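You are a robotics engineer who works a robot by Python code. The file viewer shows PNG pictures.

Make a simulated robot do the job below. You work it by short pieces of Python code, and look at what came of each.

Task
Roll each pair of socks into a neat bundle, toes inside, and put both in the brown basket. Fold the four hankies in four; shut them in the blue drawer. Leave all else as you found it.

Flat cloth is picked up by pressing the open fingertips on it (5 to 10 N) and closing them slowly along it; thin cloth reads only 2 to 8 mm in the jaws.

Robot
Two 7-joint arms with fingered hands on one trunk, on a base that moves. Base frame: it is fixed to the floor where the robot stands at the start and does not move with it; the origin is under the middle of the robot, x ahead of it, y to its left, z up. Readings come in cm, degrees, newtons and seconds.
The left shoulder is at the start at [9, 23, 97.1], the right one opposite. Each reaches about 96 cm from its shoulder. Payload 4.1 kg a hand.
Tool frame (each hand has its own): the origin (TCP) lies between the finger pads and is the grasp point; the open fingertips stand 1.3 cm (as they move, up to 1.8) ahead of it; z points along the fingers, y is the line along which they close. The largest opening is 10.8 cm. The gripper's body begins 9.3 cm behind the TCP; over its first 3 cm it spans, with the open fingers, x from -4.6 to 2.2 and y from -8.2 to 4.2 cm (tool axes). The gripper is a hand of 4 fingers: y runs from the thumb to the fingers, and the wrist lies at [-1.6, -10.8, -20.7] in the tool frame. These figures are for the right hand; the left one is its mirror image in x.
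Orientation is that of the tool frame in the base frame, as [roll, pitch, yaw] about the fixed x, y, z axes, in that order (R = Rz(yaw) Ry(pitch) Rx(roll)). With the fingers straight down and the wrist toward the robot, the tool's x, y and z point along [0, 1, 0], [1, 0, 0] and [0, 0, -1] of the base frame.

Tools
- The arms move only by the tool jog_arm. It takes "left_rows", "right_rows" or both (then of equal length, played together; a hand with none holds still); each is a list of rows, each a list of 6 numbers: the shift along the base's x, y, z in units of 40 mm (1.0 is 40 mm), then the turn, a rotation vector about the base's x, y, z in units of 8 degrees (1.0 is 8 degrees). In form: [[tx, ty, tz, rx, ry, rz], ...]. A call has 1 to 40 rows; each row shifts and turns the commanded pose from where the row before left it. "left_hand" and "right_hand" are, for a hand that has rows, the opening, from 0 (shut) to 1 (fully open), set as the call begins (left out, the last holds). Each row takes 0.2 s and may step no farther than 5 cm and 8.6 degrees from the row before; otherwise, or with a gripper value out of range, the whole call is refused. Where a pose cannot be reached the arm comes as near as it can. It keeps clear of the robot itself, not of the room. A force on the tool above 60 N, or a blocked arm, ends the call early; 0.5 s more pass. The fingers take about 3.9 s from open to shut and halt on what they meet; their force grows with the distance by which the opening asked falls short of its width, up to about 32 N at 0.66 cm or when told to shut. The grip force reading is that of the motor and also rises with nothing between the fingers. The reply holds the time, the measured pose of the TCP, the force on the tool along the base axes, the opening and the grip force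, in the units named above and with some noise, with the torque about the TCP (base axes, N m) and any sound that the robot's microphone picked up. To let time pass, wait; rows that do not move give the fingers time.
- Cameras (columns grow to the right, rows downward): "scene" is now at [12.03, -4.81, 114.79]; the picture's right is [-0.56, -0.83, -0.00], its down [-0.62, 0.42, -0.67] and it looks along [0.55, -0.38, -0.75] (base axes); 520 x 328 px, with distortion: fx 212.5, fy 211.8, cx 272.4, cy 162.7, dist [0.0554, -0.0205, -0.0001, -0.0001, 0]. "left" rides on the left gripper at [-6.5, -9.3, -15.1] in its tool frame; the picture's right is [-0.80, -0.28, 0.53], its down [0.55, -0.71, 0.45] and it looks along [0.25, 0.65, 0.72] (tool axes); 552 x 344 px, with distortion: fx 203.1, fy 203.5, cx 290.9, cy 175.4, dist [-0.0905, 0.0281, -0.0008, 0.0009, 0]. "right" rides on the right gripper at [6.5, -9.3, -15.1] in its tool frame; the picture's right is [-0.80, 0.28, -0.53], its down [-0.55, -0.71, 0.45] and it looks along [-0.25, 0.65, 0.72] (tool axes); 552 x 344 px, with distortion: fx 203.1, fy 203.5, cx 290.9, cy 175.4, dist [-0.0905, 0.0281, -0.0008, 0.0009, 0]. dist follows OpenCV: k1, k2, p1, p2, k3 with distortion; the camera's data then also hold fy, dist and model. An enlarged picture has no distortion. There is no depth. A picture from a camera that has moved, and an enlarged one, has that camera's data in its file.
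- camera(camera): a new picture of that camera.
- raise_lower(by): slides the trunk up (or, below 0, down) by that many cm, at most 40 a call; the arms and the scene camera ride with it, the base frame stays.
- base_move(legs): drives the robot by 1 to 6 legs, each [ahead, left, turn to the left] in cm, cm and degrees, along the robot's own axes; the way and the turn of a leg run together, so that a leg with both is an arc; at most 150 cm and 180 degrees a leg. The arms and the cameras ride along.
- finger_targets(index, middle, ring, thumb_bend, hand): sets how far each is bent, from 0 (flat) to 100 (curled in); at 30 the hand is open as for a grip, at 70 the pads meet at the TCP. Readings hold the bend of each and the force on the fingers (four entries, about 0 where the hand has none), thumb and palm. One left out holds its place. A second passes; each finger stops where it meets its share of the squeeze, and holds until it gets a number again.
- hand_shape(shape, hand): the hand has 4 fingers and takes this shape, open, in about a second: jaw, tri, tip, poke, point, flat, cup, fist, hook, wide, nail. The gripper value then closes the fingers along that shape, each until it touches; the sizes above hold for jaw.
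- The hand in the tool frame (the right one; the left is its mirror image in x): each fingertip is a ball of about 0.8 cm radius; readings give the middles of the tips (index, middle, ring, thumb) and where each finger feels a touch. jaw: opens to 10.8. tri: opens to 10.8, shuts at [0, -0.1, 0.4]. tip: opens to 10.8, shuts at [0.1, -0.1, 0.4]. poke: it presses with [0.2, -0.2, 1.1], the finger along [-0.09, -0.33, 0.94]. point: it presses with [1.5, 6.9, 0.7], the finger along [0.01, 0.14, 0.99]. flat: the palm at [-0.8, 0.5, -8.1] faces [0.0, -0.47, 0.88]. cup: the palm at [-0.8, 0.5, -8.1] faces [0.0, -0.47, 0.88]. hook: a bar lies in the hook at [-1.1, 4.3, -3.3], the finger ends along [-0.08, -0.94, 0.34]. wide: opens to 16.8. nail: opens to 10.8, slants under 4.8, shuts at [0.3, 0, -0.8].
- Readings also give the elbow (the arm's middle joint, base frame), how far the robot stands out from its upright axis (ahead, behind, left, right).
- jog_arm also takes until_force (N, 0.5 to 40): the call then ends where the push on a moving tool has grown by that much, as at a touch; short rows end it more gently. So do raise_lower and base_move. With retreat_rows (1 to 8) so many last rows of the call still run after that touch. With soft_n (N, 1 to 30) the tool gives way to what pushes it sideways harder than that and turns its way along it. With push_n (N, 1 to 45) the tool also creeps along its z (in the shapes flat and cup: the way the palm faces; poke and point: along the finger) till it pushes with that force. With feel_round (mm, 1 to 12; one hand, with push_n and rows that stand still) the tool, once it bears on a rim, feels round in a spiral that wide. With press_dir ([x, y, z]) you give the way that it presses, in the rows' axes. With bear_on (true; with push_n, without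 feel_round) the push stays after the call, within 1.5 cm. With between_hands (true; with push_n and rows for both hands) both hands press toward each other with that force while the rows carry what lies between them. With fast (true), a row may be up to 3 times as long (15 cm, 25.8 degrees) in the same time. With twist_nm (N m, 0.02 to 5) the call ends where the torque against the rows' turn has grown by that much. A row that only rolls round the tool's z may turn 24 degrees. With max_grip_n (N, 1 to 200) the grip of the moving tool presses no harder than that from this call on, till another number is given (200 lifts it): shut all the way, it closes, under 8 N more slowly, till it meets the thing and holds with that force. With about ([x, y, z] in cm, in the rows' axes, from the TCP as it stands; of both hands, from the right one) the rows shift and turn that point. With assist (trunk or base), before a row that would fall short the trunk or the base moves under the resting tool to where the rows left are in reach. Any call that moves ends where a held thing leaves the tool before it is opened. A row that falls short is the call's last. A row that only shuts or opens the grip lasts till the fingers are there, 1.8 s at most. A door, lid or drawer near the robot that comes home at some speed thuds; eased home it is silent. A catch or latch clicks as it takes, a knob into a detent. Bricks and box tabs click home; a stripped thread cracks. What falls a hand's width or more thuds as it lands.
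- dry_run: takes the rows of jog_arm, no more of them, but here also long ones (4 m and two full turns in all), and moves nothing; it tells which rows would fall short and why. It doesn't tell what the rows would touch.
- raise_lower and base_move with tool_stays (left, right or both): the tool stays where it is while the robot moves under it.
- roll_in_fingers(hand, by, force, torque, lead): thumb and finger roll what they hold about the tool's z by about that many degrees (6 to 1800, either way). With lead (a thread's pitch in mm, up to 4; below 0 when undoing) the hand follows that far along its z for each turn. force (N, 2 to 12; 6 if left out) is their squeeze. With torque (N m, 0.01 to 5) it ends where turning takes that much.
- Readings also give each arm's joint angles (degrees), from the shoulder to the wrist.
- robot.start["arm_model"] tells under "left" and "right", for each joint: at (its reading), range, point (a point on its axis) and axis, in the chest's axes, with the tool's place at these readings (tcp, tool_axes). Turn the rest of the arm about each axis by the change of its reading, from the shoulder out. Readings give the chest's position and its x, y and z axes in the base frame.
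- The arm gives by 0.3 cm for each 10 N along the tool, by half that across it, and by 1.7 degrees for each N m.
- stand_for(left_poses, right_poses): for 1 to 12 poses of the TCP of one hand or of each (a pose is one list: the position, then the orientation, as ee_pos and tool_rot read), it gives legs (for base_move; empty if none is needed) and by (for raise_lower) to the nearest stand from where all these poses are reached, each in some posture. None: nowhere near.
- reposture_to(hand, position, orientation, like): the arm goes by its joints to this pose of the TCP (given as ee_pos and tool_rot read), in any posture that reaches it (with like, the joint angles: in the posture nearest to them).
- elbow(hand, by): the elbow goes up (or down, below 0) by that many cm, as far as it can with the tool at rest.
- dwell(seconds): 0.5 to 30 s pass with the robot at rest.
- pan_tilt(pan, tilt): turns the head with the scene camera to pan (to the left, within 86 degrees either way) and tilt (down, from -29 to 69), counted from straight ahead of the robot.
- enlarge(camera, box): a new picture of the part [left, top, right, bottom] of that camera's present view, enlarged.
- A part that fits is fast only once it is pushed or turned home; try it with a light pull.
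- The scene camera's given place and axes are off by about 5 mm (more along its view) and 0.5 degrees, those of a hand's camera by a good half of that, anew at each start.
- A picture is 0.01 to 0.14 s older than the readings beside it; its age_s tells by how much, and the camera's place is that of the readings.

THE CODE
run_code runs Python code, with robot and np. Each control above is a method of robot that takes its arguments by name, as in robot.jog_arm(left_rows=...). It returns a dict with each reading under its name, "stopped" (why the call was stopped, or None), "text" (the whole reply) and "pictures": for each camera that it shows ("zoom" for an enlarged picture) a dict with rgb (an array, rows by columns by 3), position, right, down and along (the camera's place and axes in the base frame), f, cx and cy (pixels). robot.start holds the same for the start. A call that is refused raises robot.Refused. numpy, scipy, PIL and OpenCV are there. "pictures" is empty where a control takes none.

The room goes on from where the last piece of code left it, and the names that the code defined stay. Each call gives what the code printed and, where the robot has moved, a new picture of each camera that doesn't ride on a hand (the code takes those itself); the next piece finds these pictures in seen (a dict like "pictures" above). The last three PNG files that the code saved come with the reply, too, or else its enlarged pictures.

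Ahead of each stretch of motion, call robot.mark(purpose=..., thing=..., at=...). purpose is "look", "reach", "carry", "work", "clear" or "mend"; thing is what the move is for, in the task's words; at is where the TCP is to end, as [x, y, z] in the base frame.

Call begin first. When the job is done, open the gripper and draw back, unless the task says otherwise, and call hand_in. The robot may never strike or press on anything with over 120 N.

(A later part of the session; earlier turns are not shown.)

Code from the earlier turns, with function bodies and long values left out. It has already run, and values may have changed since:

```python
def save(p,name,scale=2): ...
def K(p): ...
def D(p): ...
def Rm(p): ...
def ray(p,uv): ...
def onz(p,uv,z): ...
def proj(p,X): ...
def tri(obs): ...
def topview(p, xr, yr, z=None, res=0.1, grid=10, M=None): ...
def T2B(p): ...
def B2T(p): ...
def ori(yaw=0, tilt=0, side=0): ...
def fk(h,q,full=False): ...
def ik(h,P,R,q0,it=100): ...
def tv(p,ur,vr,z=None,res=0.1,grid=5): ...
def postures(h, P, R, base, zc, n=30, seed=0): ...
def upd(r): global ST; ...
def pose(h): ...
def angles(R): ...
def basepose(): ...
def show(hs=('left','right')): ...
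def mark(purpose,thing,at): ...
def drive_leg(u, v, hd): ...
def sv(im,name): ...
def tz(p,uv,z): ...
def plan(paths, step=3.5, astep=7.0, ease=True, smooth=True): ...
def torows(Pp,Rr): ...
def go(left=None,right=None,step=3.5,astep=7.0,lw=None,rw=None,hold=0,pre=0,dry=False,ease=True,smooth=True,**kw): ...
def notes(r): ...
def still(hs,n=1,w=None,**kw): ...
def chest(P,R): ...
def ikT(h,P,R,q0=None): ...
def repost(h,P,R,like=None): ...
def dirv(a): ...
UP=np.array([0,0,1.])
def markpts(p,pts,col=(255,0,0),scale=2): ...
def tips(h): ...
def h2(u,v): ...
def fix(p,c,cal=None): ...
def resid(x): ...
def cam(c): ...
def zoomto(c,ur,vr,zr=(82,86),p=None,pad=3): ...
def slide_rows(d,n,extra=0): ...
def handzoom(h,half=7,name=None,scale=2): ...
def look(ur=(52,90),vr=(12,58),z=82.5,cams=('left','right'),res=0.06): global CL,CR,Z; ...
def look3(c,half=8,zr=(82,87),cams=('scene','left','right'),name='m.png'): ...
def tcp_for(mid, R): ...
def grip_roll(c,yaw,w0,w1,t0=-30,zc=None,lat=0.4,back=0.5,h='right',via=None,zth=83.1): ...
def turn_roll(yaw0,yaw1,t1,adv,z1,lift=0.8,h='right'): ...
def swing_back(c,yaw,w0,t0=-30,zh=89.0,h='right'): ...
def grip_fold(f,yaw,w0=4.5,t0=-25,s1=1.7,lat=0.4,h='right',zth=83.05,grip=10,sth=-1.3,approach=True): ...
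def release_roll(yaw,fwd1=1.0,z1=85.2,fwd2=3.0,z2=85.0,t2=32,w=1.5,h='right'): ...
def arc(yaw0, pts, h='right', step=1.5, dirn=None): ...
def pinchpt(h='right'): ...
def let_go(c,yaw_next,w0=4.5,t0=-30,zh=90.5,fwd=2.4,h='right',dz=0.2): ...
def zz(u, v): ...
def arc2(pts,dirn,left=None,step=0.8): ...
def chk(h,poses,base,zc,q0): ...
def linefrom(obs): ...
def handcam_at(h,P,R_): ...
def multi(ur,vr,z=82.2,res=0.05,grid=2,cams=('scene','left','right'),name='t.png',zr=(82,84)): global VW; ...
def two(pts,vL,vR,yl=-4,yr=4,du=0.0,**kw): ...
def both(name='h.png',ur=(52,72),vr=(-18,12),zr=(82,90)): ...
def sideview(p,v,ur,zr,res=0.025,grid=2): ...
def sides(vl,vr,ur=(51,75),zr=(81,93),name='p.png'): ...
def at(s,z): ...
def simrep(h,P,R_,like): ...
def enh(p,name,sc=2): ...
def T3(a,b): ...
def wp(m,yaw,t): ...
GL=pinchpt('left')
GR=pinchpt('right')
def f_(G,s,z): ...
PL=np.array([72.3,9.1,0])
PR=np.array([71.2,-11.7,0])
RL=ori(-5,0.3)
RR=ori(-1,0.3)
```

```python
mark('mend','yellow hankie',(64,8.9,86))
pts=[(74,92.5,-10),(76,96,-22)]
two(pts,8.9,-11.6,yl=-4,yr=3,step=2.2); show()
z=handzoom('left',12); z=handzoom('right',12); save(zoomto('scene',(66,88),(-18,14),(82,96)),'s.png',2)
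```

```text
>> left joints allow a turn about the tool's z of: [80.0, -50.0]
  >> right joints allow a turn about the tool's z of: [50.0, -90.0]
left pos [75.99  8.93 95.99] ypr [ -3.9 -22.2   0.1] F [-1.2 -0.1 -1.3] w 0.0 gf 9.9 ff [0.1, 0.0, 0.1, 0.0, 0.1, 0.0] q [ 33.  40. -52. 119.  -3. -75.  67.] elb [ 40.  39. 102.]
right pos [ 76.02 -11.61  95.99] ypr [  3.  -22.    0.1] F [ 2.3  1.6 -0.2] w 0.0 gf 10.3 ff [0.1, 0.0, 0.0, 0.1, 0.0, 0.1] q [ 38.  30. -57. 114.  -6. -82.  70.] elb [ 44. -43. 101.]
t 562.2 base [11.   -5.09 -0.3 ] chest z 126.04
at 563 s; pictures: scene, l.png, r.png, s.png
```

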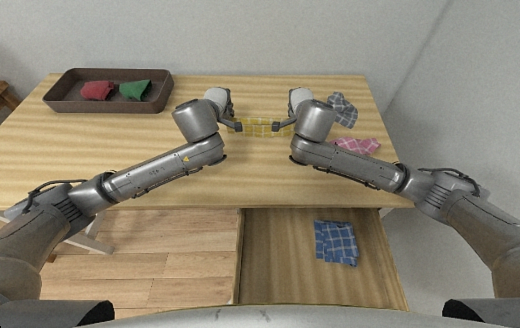

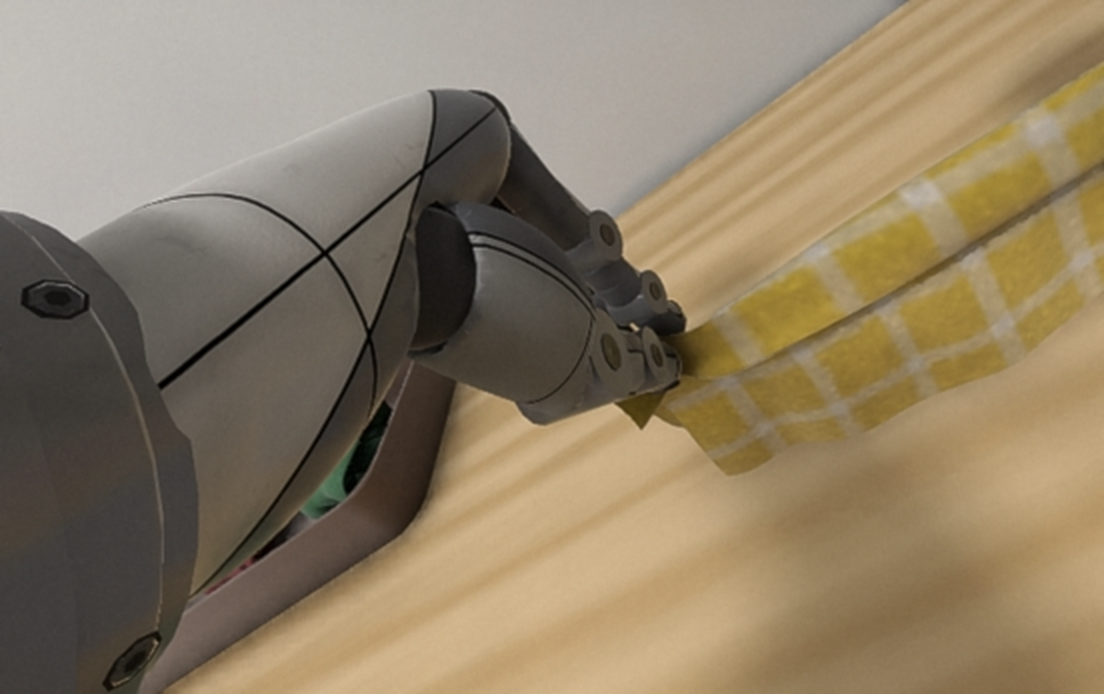

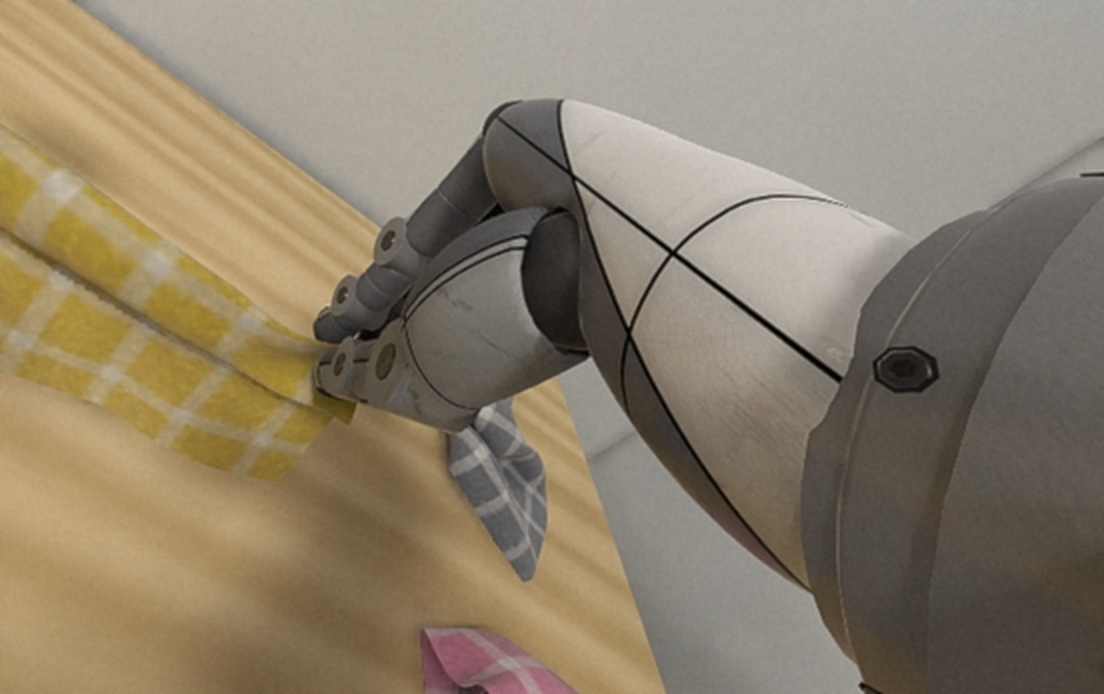

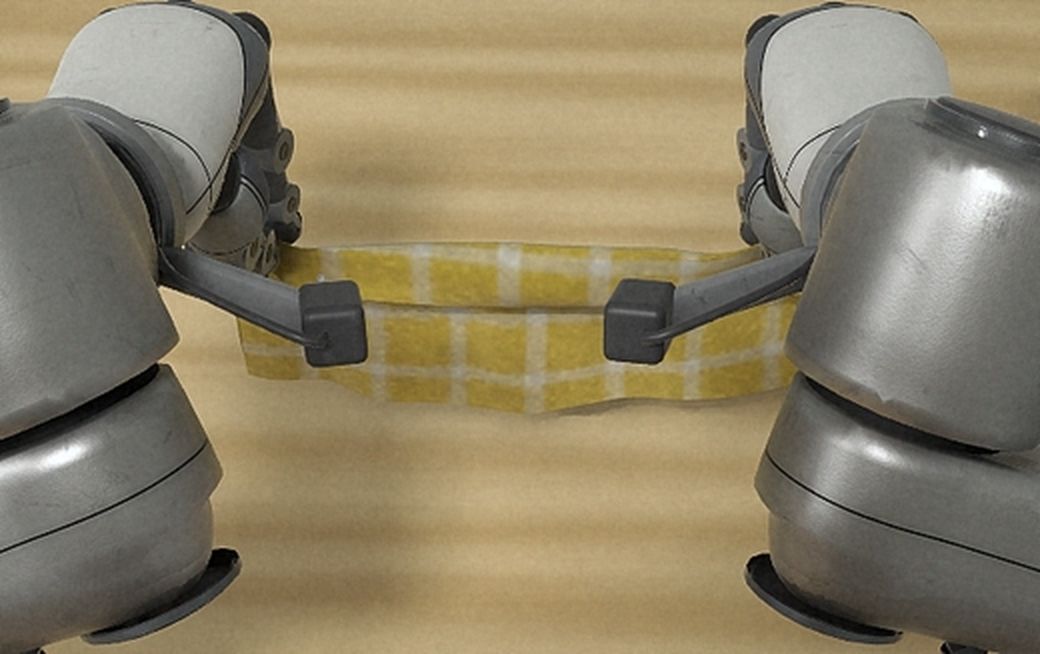

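```python
two([(75.3,92.6,-24),(72,89.3,-22),(67.5,86.5,-15),(63.3,84.7,-8)],8.9,-11.6,yl=-4,yr=3,step=1.7); show()
z=handzoom('left',12); z=handzoom('right',12); multi((56,80),(-20,16),cams=('scene','right','left'),res=0.065,z=82.5)
```

```text
>> left joints allow a turn about the tool's z of: [90.0, -50.0]
  >> right joints allow a turn about the tool's z of: [50.0, -100.0]
left pos [63.23  8.9  84.73] ypr [-3.8 -7.8  0. ] F [ 0.9 -0.7 -0.2] w 0.0 gf 10.8 ff [0.0, 0.1, 0.1, 0.0, 0.0, 0.0] q [ 20.  40. -58. 125.  -4. -80.  69.] elb [33. 40. 98.]
right pos [ 63.28 -11.62  84.74] ypr [ 2.9 -8.2  0.3] F [0.6 1.1 0.2] w 0.0 gf 10.5 ff [0.0, 0.0, 0.0, 0.1, 0.1, 0.0] q [ 26.  30. -64. 121.  -7. -87.  73.] elb [ 37. -44.  96.]
t 565.8 base [11.   -5.09 -0.3 ] chest z 126.02
at 566 s; pictures: scene, l.png, r.png, t.png
```

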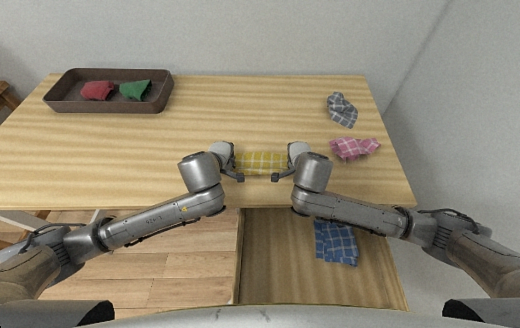

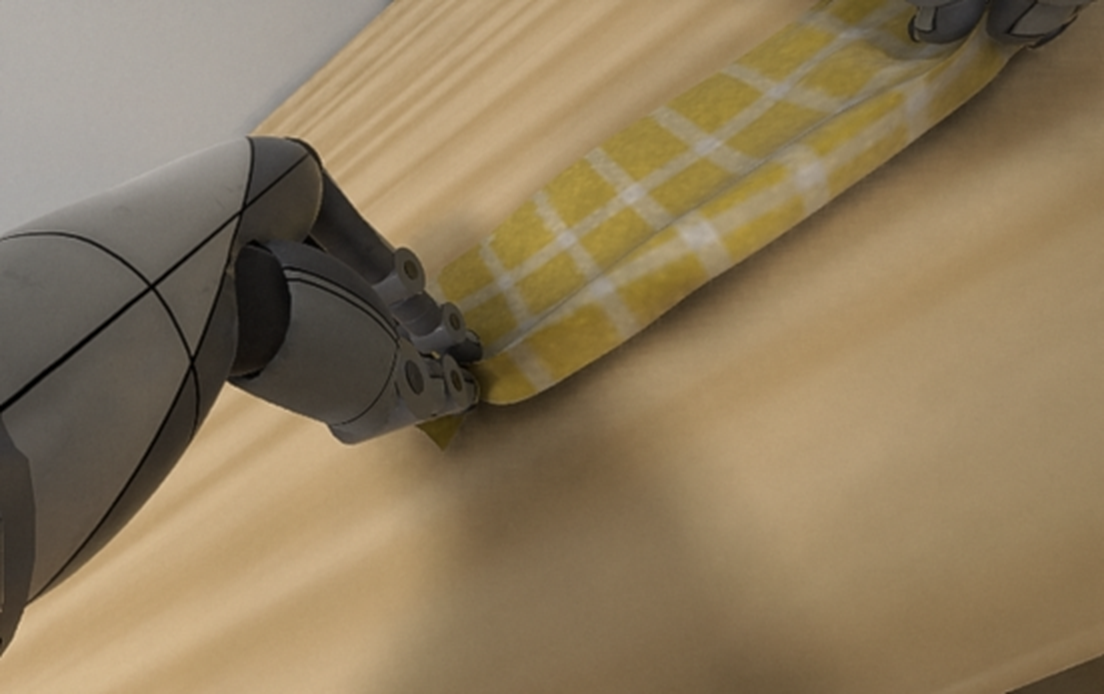

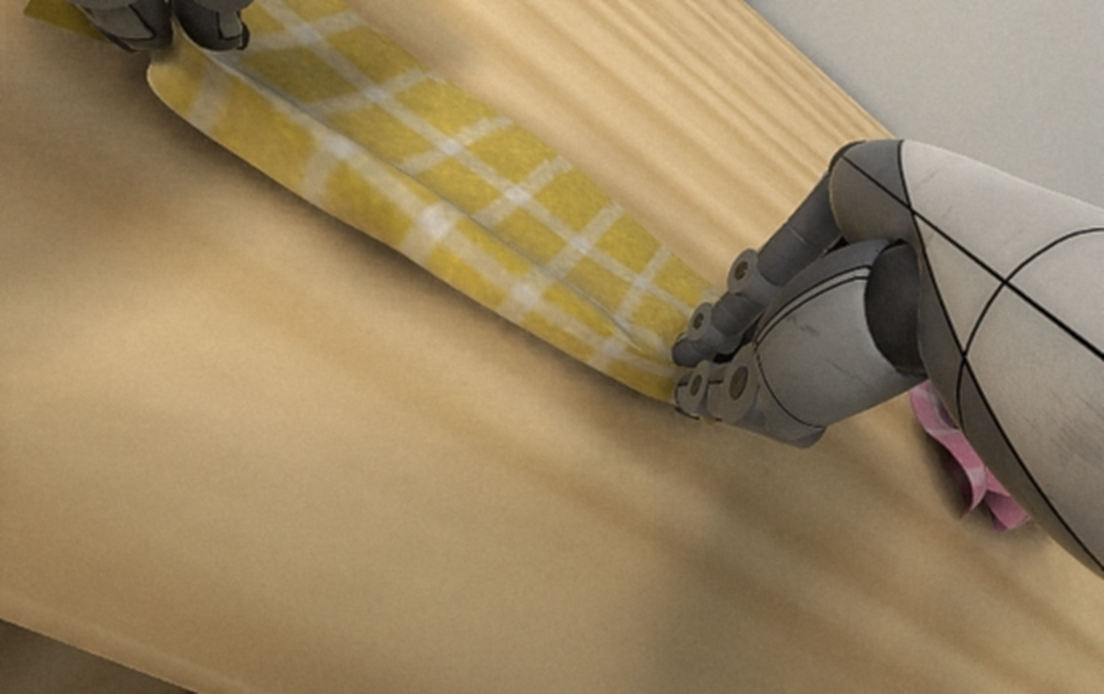

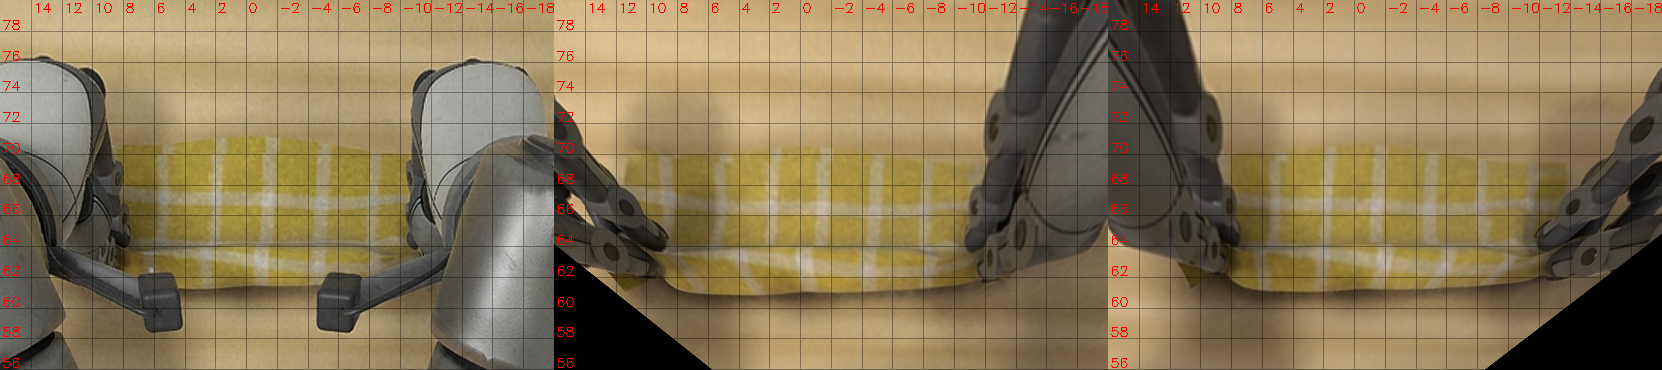

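```python
two([(63.1,84.1,3)],8.9,-11.6,yl=-4,yr=3,step=1.0,astep=5)
mark('clear','yellow hankie',(64,9,89))
two([(63.1,84.8,3),(64,89.5,-5)],8.9,-11.6,yl=-5,yr=4,step=1.3,pre=4,lw=3.3,rw=3.3); show()
z=handzoom('left',12); z=handzoom('right',12); multi((54,78),(-20,16),cams=('scene','right','left'),res=0.065,z=82.5)
```

```text
>> left joints allow a turn about the tool's z of: [260.0, -40.0]
  >> right joints allow a turn about the tool's z of: [30.0, -260.0]
  >> left joints allow a turn about the tool's z of: [310.0, -40.0]
  >> right joints allow a turn about the tool's z of: [30.0, -280.0]
left pos [64.07  8.9  89.5 ] ypr [-4.9 -5.2 -0.2] F [-1.5 -0.7 -3.4] w 3.29 gf 0.1 ff [0.0, 0.1, 0.0, 0.0, 0.0, 0.0] q [ 26.  41. -55. 130.   6. -87.  66.] elb [ 36.  40. 100.]
right pos [ 64.04 -11.62  89.47] ypr [ 3.9 -5.  -0.1] F [ 1.  -2.3  0. ] w 3.35 gf 0.0 ff [0.1, 0.0, 0.0, 0.0, 0.0, 0.1] q [ 31.  29. -60. 125.   2. -95.  70.] elb [ 40. -44.  98.]
t 570.5 base [11.   -5.09 -0.3 ] chest z 126.03
at 571 s; pictures: scene, l.png, r.png, t.png
```

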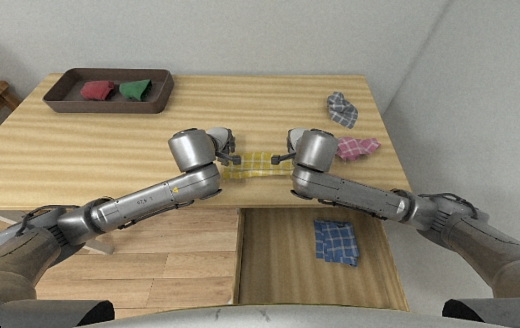

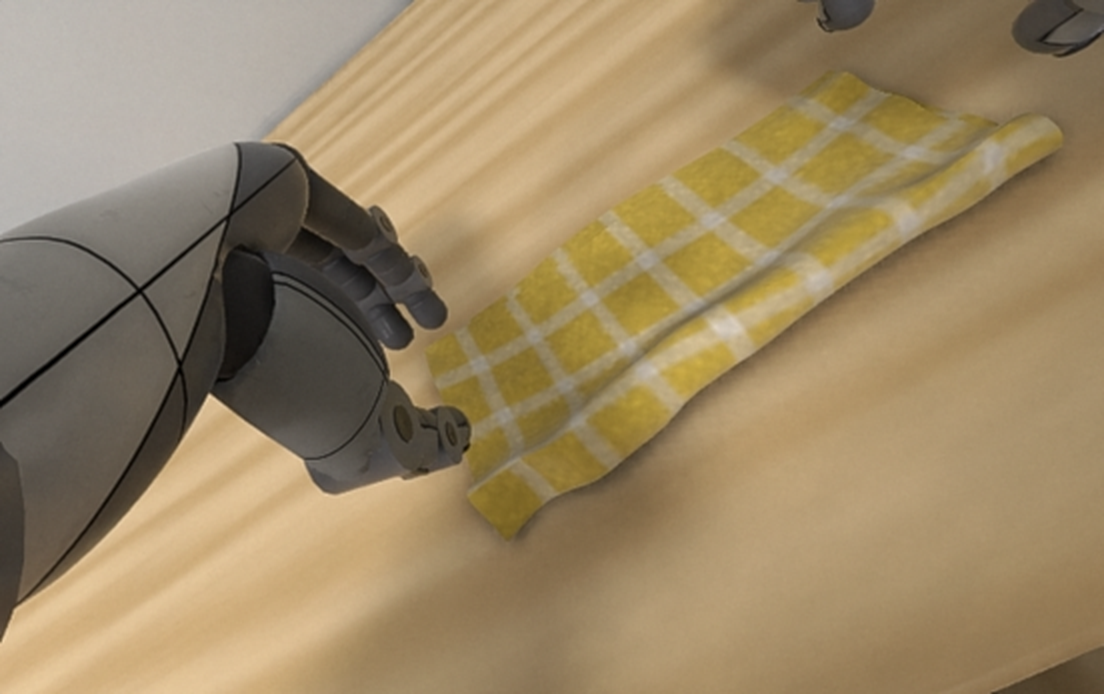

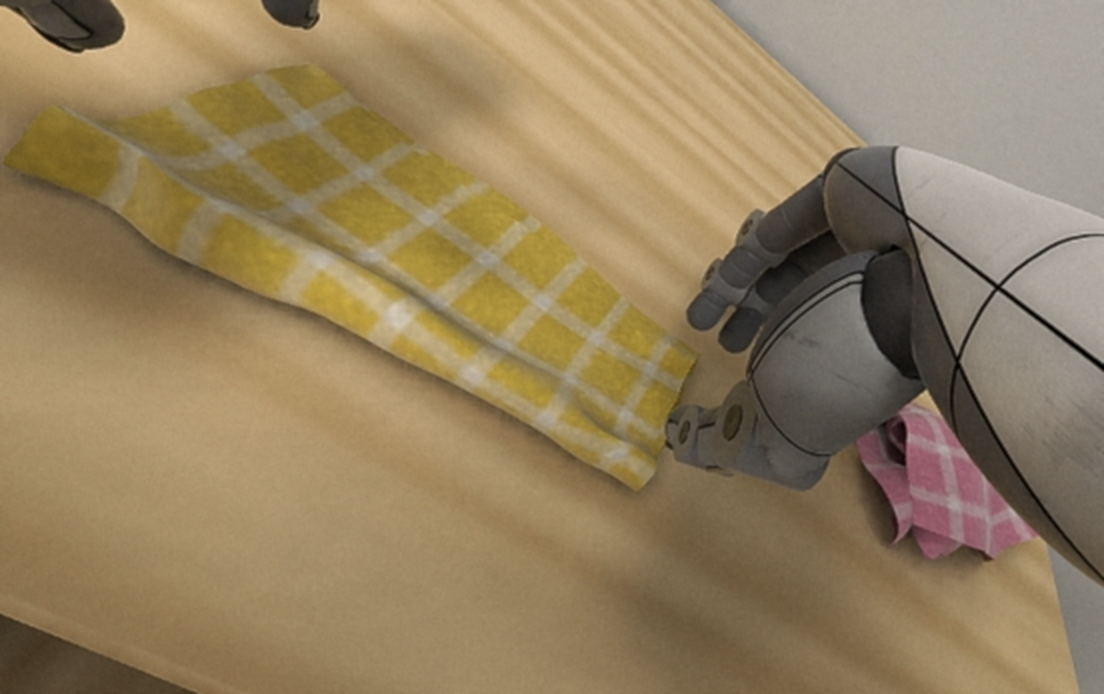

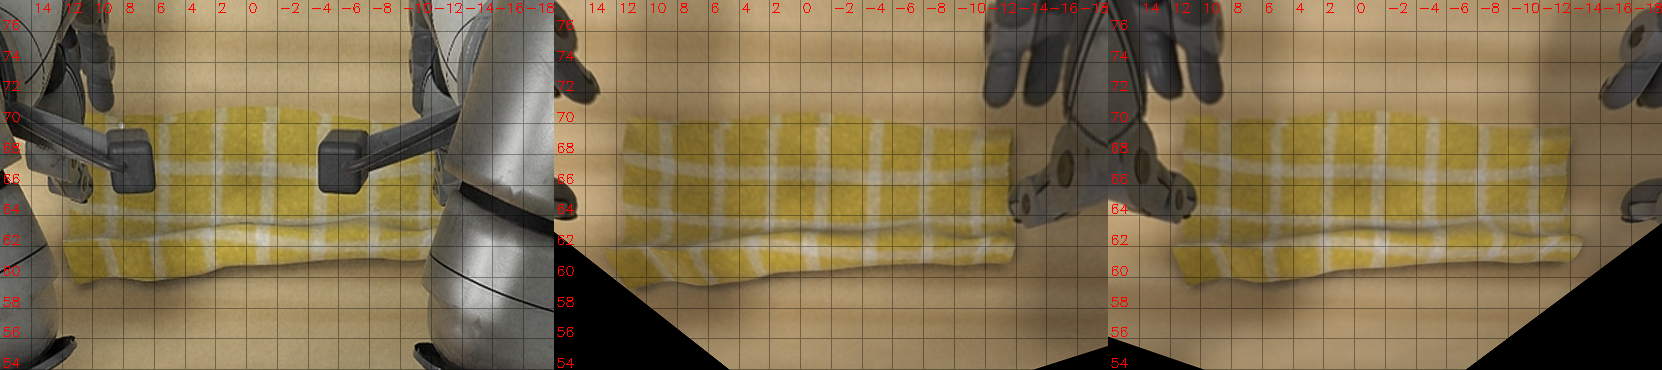

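```python
save(zoomto('left',(58,72),(-16,-8),(82,85)),'l.png',2); save(zoomto('right',(57,72),(6,14),(82,85)),'r.png',2); save(zoomto('right',(57,68),(-16,-6),(82,85)),'s.png',2)
```

```text
at 571 s; pictures: l.png, r.png, s.png
```

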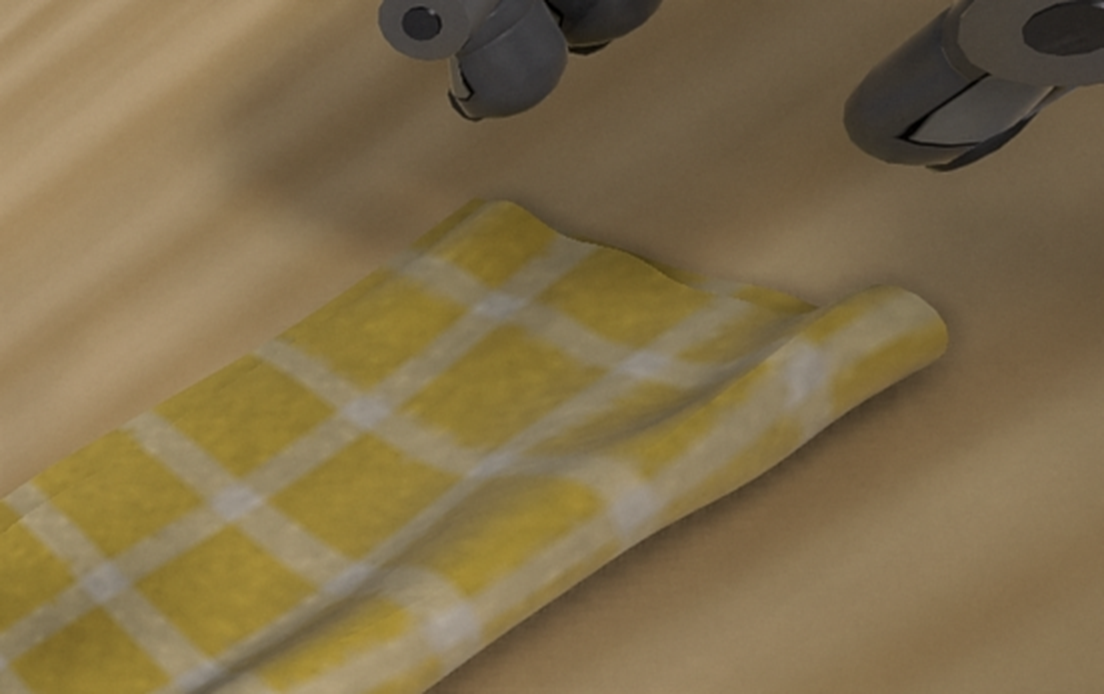

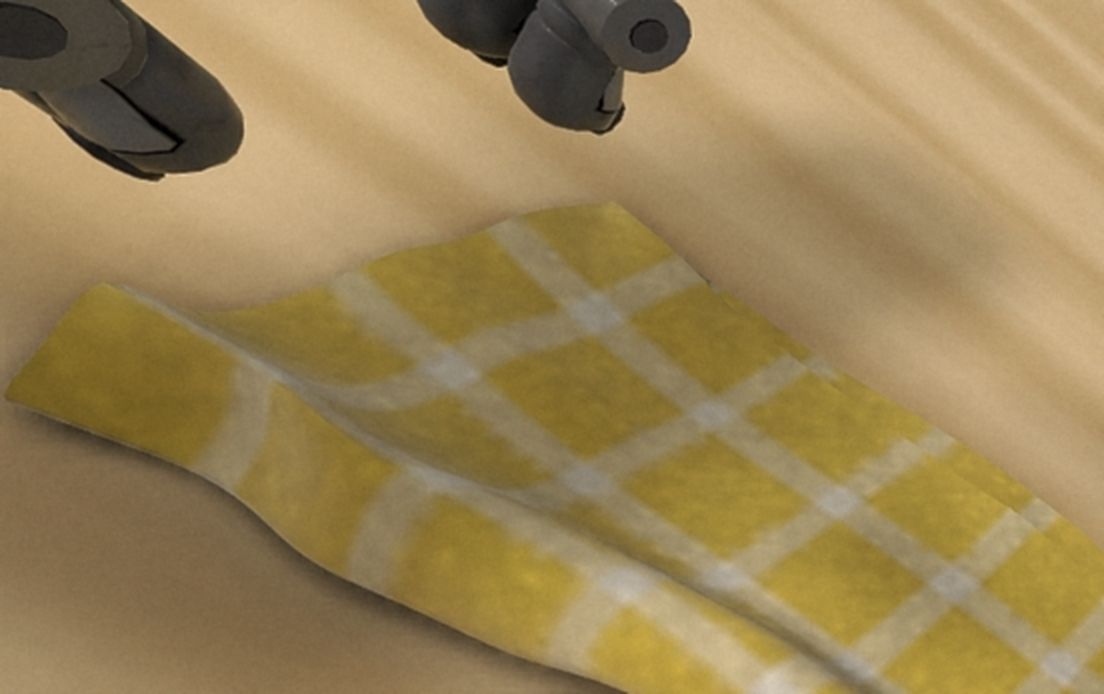

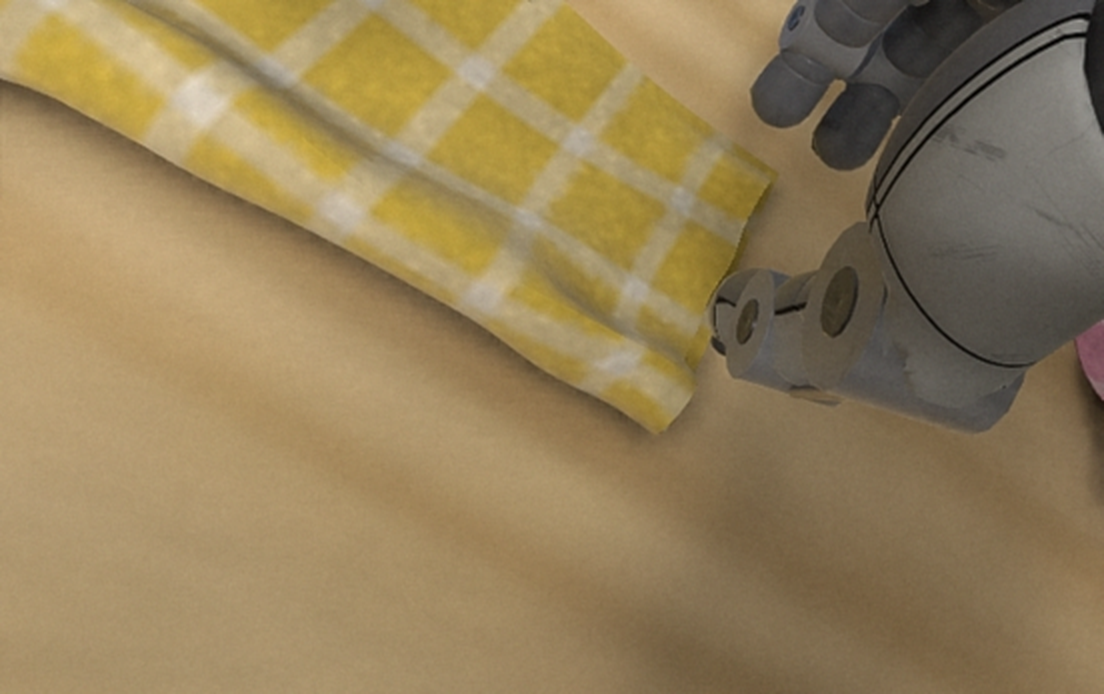

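```python
mark('mend','yellow hankie',(74,8,83.4))
go(left=[((66.8,7.8,86),ori(-6,0)),((67.2,7.8,83.6),ori(-6,0))],right=[((66.6,-10.6,86),ori(5,0)),((67.0,-10.6,83.75),ori(5,0))],step=1.6,lw=1.2,rw=1.2)
still(['left','right'],2,push_n=3)
rows=slide_rows(np.array([7.,0,0]),8)
r=upd(robot.jog_arm(left_rows=rows,right_rows=rows,push_n=3)); show()
z=handzoom('left',12); z=handzoom('right',12); multi((58,82),(-20,16),cams=('scene','right','left'),res=0.065,z=82.5)
```

```text
>> left joints allow a turn about the tool's z of: [250.0, -40.0]
  >> right joints allow a turn about the tool's z of: [40.0, -250.0]
  >> left_mean force: [-0.09, -0.39, 0.45]
  >> right_mean force: [2.89, -0.21, 1.35]
  >> left joints allow a turn about the tool's z of: [250.0, -40.0]
  >> right joints allow a turn about the tool's z of: [40.0, -250.0]
left pos [74.22  7.81 83.16] ypr [-5.8  0.1  0.2] F [-1.2 -2.2  1.3] w 1.24 gf 8.1 ff [0.1, 0.1, 0.0, 0.0, 0.0, 0.0] q [ 34.  35. -54. 106.  16. -75.  60.] elb [ 41.  36. 100.]
right pos [ 73.93 -10.64  83.42] ypr [ 4.8  0.  -0.1] F [ 1.3 -1.2  2.2] w 1.19 gf 0.1 ff [0.1, 0.0, 0.0, 0.1, 0.1, 0.0] q [ 37.  25. -57. 102.  11. -80.  64.] elb [ 43. -40.  99.]
t 575.0 base [11.   -5.09 -0.3 ] chest z 126.08
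at 575 s; pictures: scene, l.png, r.png, t.png
```

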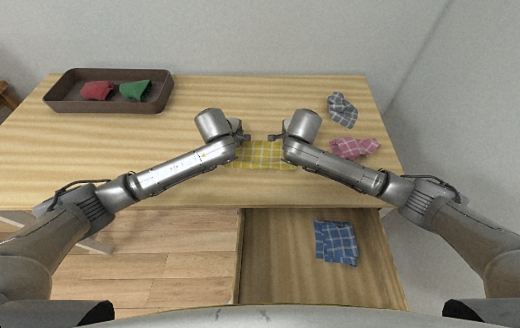

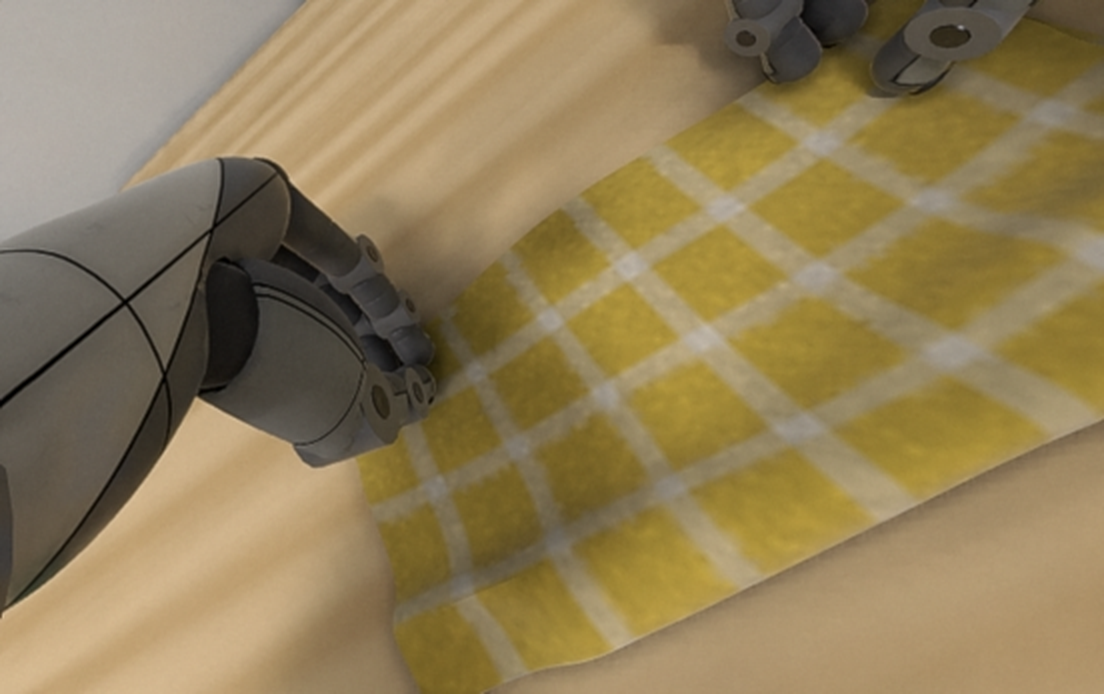

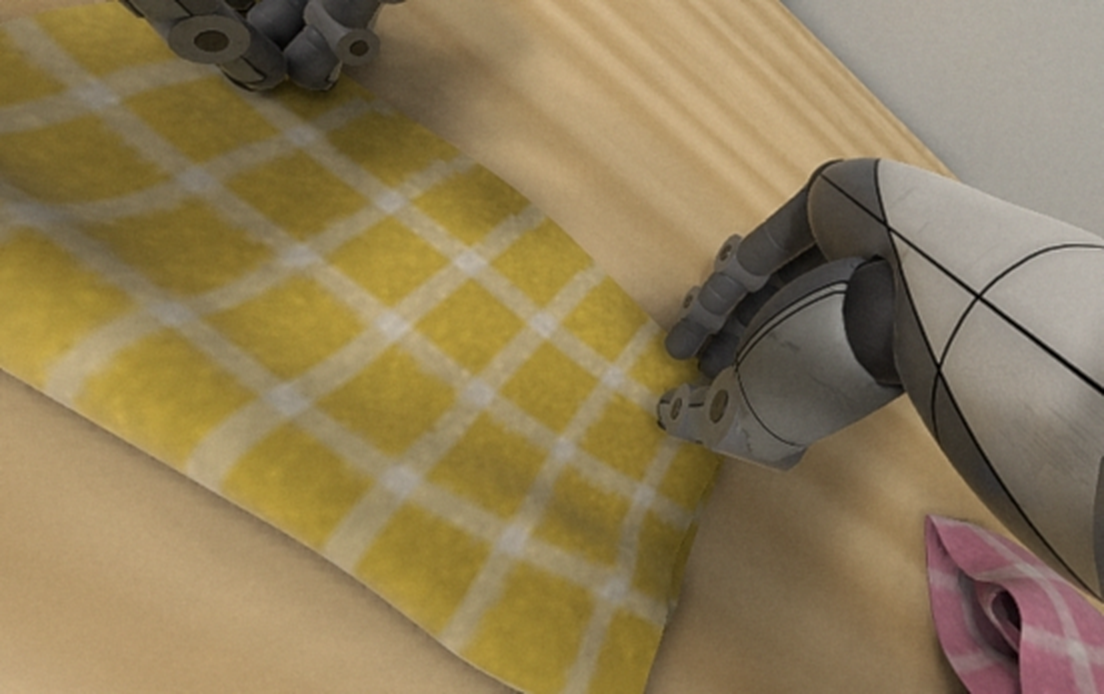

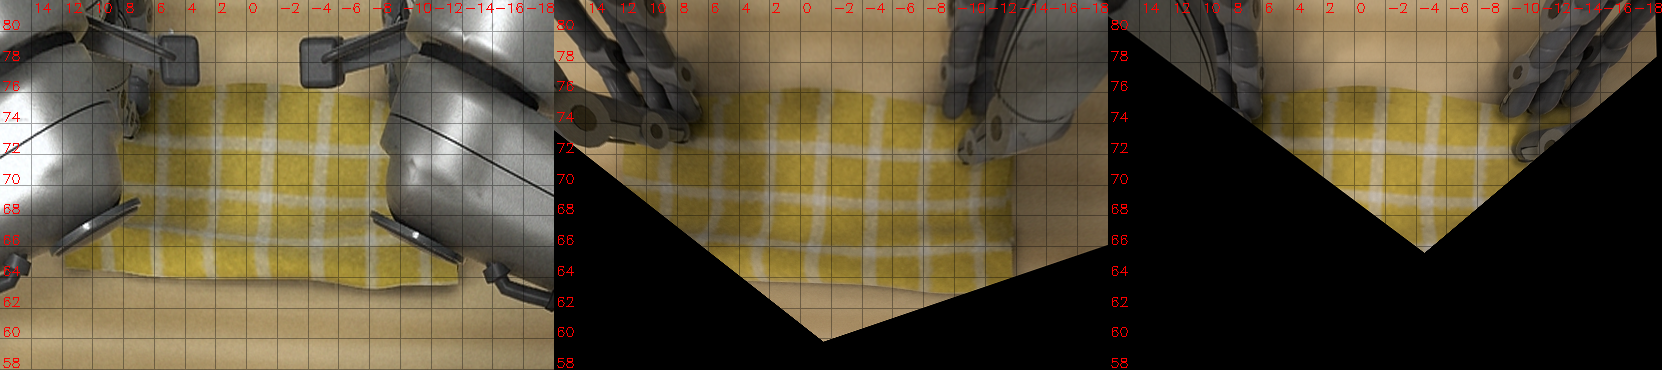

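```python
print(tips('left'),tips('right')); print(r['text'][:2500])
```

```text
[[75.13  6.89 82.86]
 [75.53  8.69 82.89]
 [75.55 10.43 83.14]
 [73.32  7.77 82.92]] [[ 75.11  -9.66  82.98]
 [ 75.41 -11.49  82.91]
 [ 75.57 -13.23  83.39]
 [ 72.51 -10.77  83.19]]
time_s: 575.0
left_ee_pos: [73.59, -12.44, 83.16]
left_tool_rot: [-179.9, -0.2, 68.6]
left_wrist_force: [-1.7, -1.8, 1.3]
left_ft_torque: [0.04, -0.31, 0.16]
left_gripper_width: 1.24
left_gripper_force: 8.1
left_shape: jaw
left_bend: [69.0, 67.0, 68.0, 65.0]
left_finger forces: [0.1, 0.1, 0.0, 0.0, 0.0, 0.0]
left_fingertips: [[-0.82, 0.99, 0.3], [1.01, 1.21, 0.27], [2.74, 1.05, 0.03], [-0.13, -0.9, 0.24]]
left_joint angles: [33.6, 34.6, -54.2, 105.7, 15.5, -74.6, 60.2]
left_elbow: [49.5, 23.6, 100.4]
right_ee_pos: [68.34, -30.13, 83.42]
right_tool_rot: [180.0, 0.1, 79.2]
right_wrist_force: [0.9, -1.5, 2.2]
right_ft_torque: [0.08, 0.31, 0.14]
right_gripper_width: 1.19
right_gripper_force: 0.1
right_shape: jaw
right_bend: [66.0, 66.0, 66.0, 66.0]
right_finger forces: [0.1, 0.0, 0.0, 0.1, 0.1, 0.0]
right_fingertips: [[0.88, 1.26, 0.44], [-0.97, 1.41, 0.51], [-2.72, 1.42, 0.03], [-0.01, -1.42, 0.23]]
right_joint angles: [36.6, 25.1, -56.8, 101.7, 11.3, -80.0, 63.6]
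right_elbow: [30.9, -50.5, 98.9]
left joints allow a turn about the tool's z of: [230.0, -40.0]
right joints allow a turn about the tool's z of: [40.0, -230.0]
trunk travel left (down, up): [-76.8, 17.2]
robot x, y, heading: [9.23, -7.86, -15.9]
stands out: [69.0, 29.0, 49.0, 42.0]
chest position: [9.54, -8.07, 126.08]
chest axes: [[0.9629, -0.2697, -0.0038], [0.2697, 0.9629, -0.0002], [0.0037, -0.0008, 1.0]]
head pan, tilt: [0.1, 55.9]
at 575 s; pictures: none, as the robot has not moved
```

```python
wl=[((74.2,7.8,85.5),ori(-6,0)),((73,5,90),ori(-30,-3)),((71,-3,90.5),ori(-65,-3)),((69.3,-11.3,88.5),ori(-91,0))]
wr=[((73.9,-10.8,85.8),ori(5,0)),((73,-17,91),ori(3,-4)),((72,-27,96),ori(0,-8)),((72,-34,98),ori(0,-10))]
r=go(left=wl,right=wr,dry=True)
if 'every row' in r['text']:
    mark('reach','yellow hankie',(69.3,-11.3,88.5)); go(left=wl,right=wr,lw=3.4,rw=3.6,pre=1); show()
    multi((58,82),(-20,16),cams=('scene','left'),res=0.05,z=82.4); handzoom('left',10); save(cam('right'),'r.png',2)
```

```text
14 rows; every row is in reach
left fingertips at the last pose, as now bent (base frame): [[62.6, -30.2, 88.1], [64.3, -30.9, 88.1], [66.0, -31.2, 88.4], [63.6, -29.1, 88.4]]
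right fingertips at the last pose, as now bent (base frame): [[61.8, -51.6, 97.8], [61.4, -53.5, 97.8], [60.9, -55.1, 98.2], [59.0, -51.8, 97.4]]
  >> left joints allow a turn about the tool's z of: [160.0, -130.0]
  >> right joints allow a turn about the tool's z of: [50.0, -240.0]
left pos [ 69.27 -11.42  88.37] ypr [-91.4   0.   -0.1] F [-0.4 -0.2 -0.9] w 3.32 gf 0.0 ff [0.0, 0.1, 0.1, 0.1, 0.1, 0.0] q [ 60.  30. -68.  97.  78. -55. -20.] elb [ 53.  29. 112.]
right pos [ 72.04 -34.2   97.91] ypr [-0.  -9.8  0.1] F [ 2.5 -0.   1.9] w 3.51 gf 0.1 ff [0.0, 0.1, 0.0, 0.0, 0.1, 0.0] q [ 25.  55. -34. 127.  22. -77.  58.] elb [ 34. -58. 107.]
t 579.7 base [11.   -5.09 -0.4 ] chest z 126.06
at 580 s; pictures: scene, t.png, l.png, r.png
```

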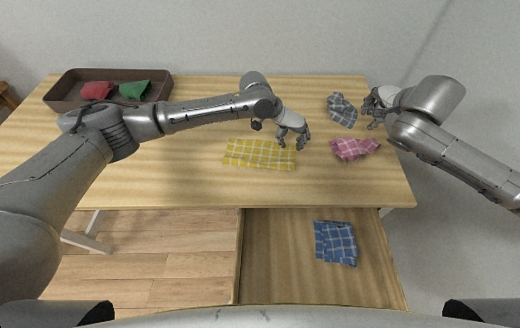

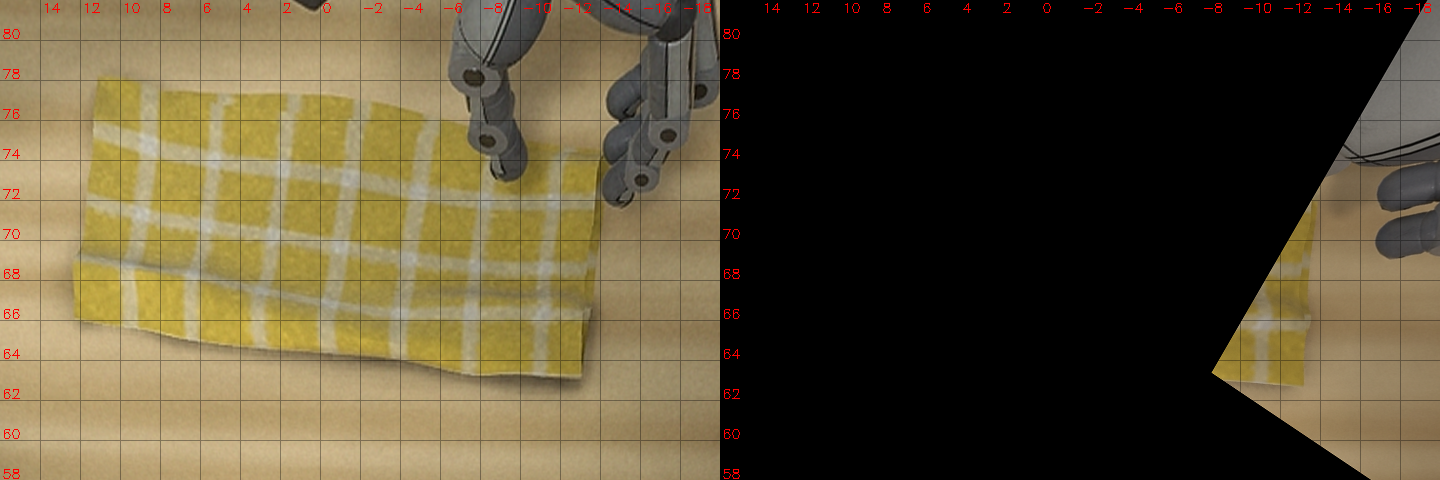

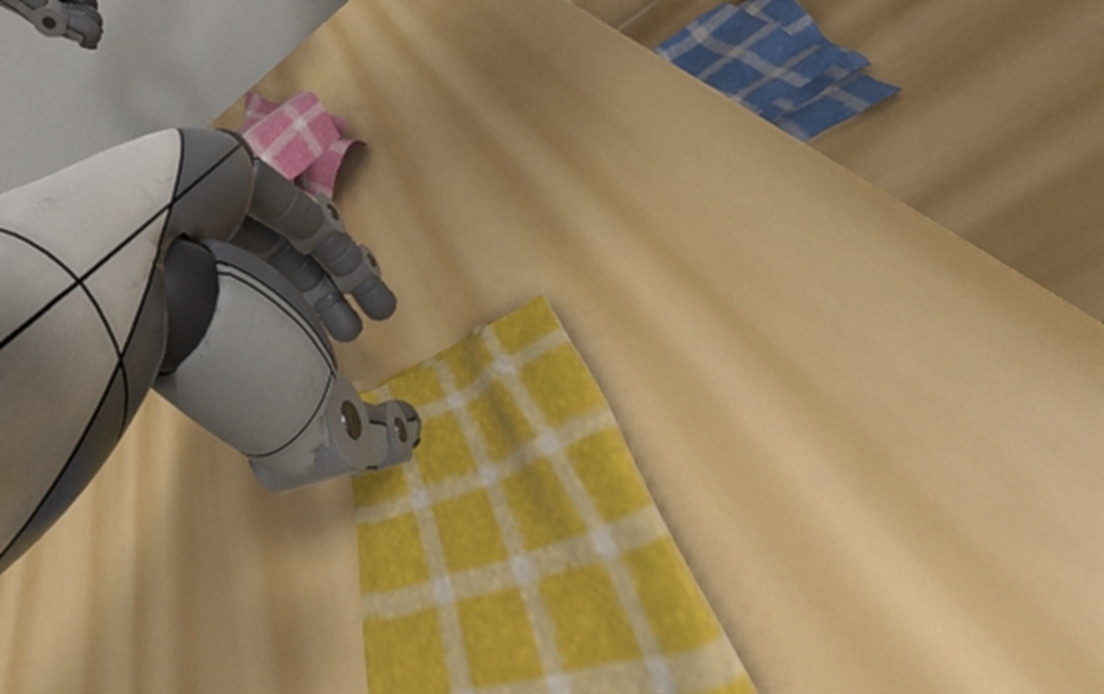

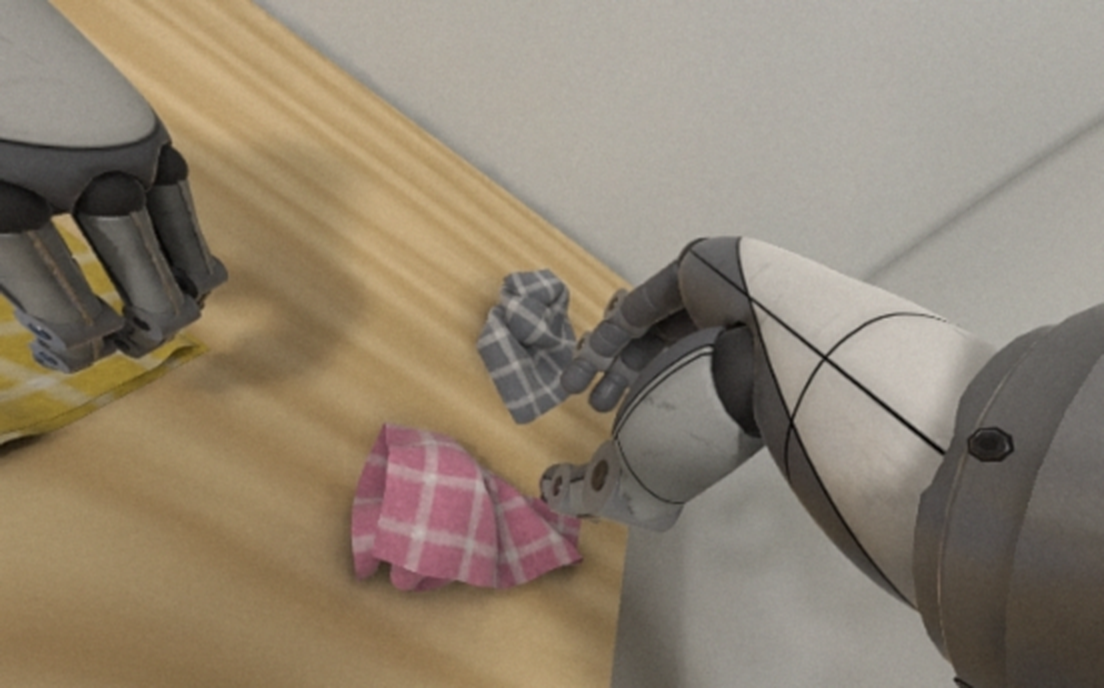

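```python
P=np.array([69.1,-12.15,0]); mark('reach','yellow hankie',P+83.3*UP)
go(left=[(P+83.8*UP,ori(-96,0.5))],step=1.6)
still(['left'],5,push_n=7); show(['left']); print(tips('left'))
r=upd(robot.jog_arm(left_rows=slide_rows(1.3*dirv(84),6,3),left_hand=0,push_n=7,max_grip_n=10)); show(['left'])
G0=pinchpt('left'); print(G0)
mark('work','yellow hankie',G0+3*dirv(83)+4*UP)
m=G0+3*dirv(83); m[2]=86.8
go(left=[wp(m,-96,-5)],step=1.5); show(['left'])
handzoom('left',10); save(zoomto('scene',(60,80),(-18,0),(82,88)),'s.png',2); save(zoomto('right',(62,76),(-16,-4),(82,88)),'r.png',2)
```

```text
>> left joints allow a turn about the tool's z of: [150.0, -140.0]
  >> left_mean force: [-0.26, -0.94, 2.47]
  >> left_touch: [[-1.19, 2.49, 1.33], [1.4, 2.16, 1.35], -, -]
  >> right_mean force: [2.52, -0.63, 1.8]
  >> left joints allow a turn about the tool's z of: [140.0, -150.0]
left pos [ 69.16 -12.12  83.2 ] ypr [-95.7   0.3  -0.1] F [ 0.4 -0.6  4.3] w 3.4 gf 0.1 ff [3.4, 1.1, 0.0, 0.0, 0.0, 0.0] q [ 58.  26. -69.  90.  80. -53. -30.] elb [ 53.  27. 109.]
t 582.4 base [11.   -5.09 -0.3 ] chest z 126.06
[[ 68.06 -14.42  82.8 ]
 [ 69.9  -14.55  82.83]
 [ 71.61 -14.85  83.2 ]
 [ 69.6   -9.63  82.9 ]]
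left pos [ 69.29 -10.92  83.3 ] ypr [-95.7   0.5   0. ] F [ 0.  -3.4  7.9] w 0.0 gf 9.9 ff [0.0, 0.1, 0.1, 0.0, 0.1, 0.1] q [ 58.  27. -69.  91.  81. -54. -30.] elb [ 53.  28. 110.]
t 584.7 base [11.   -5.09 -0.3 ] chest z 126.06
[ 69.3  -10.82  82.92]
  >> left joints allow a turn about the tool's z of: [150.0, -140.0]
left pos [69.57 -7.76 86.78] ypr [-96.   -4.8   0.2] F [-0.4 -1.7 -1.5] w 0.0 gf 10.5 ff [0.1, 0.0, 0.0, 0.0, 0.0, 0.1] q [ 56.  34. -64.  96.  87. -54. -35.] elb [ 52.  32. 111.]
t 586.3 base [11.   -5.09 -0.3 ] chest z 126.06
at 587 s; pictures: scene, l.png, s.png, r.png
```

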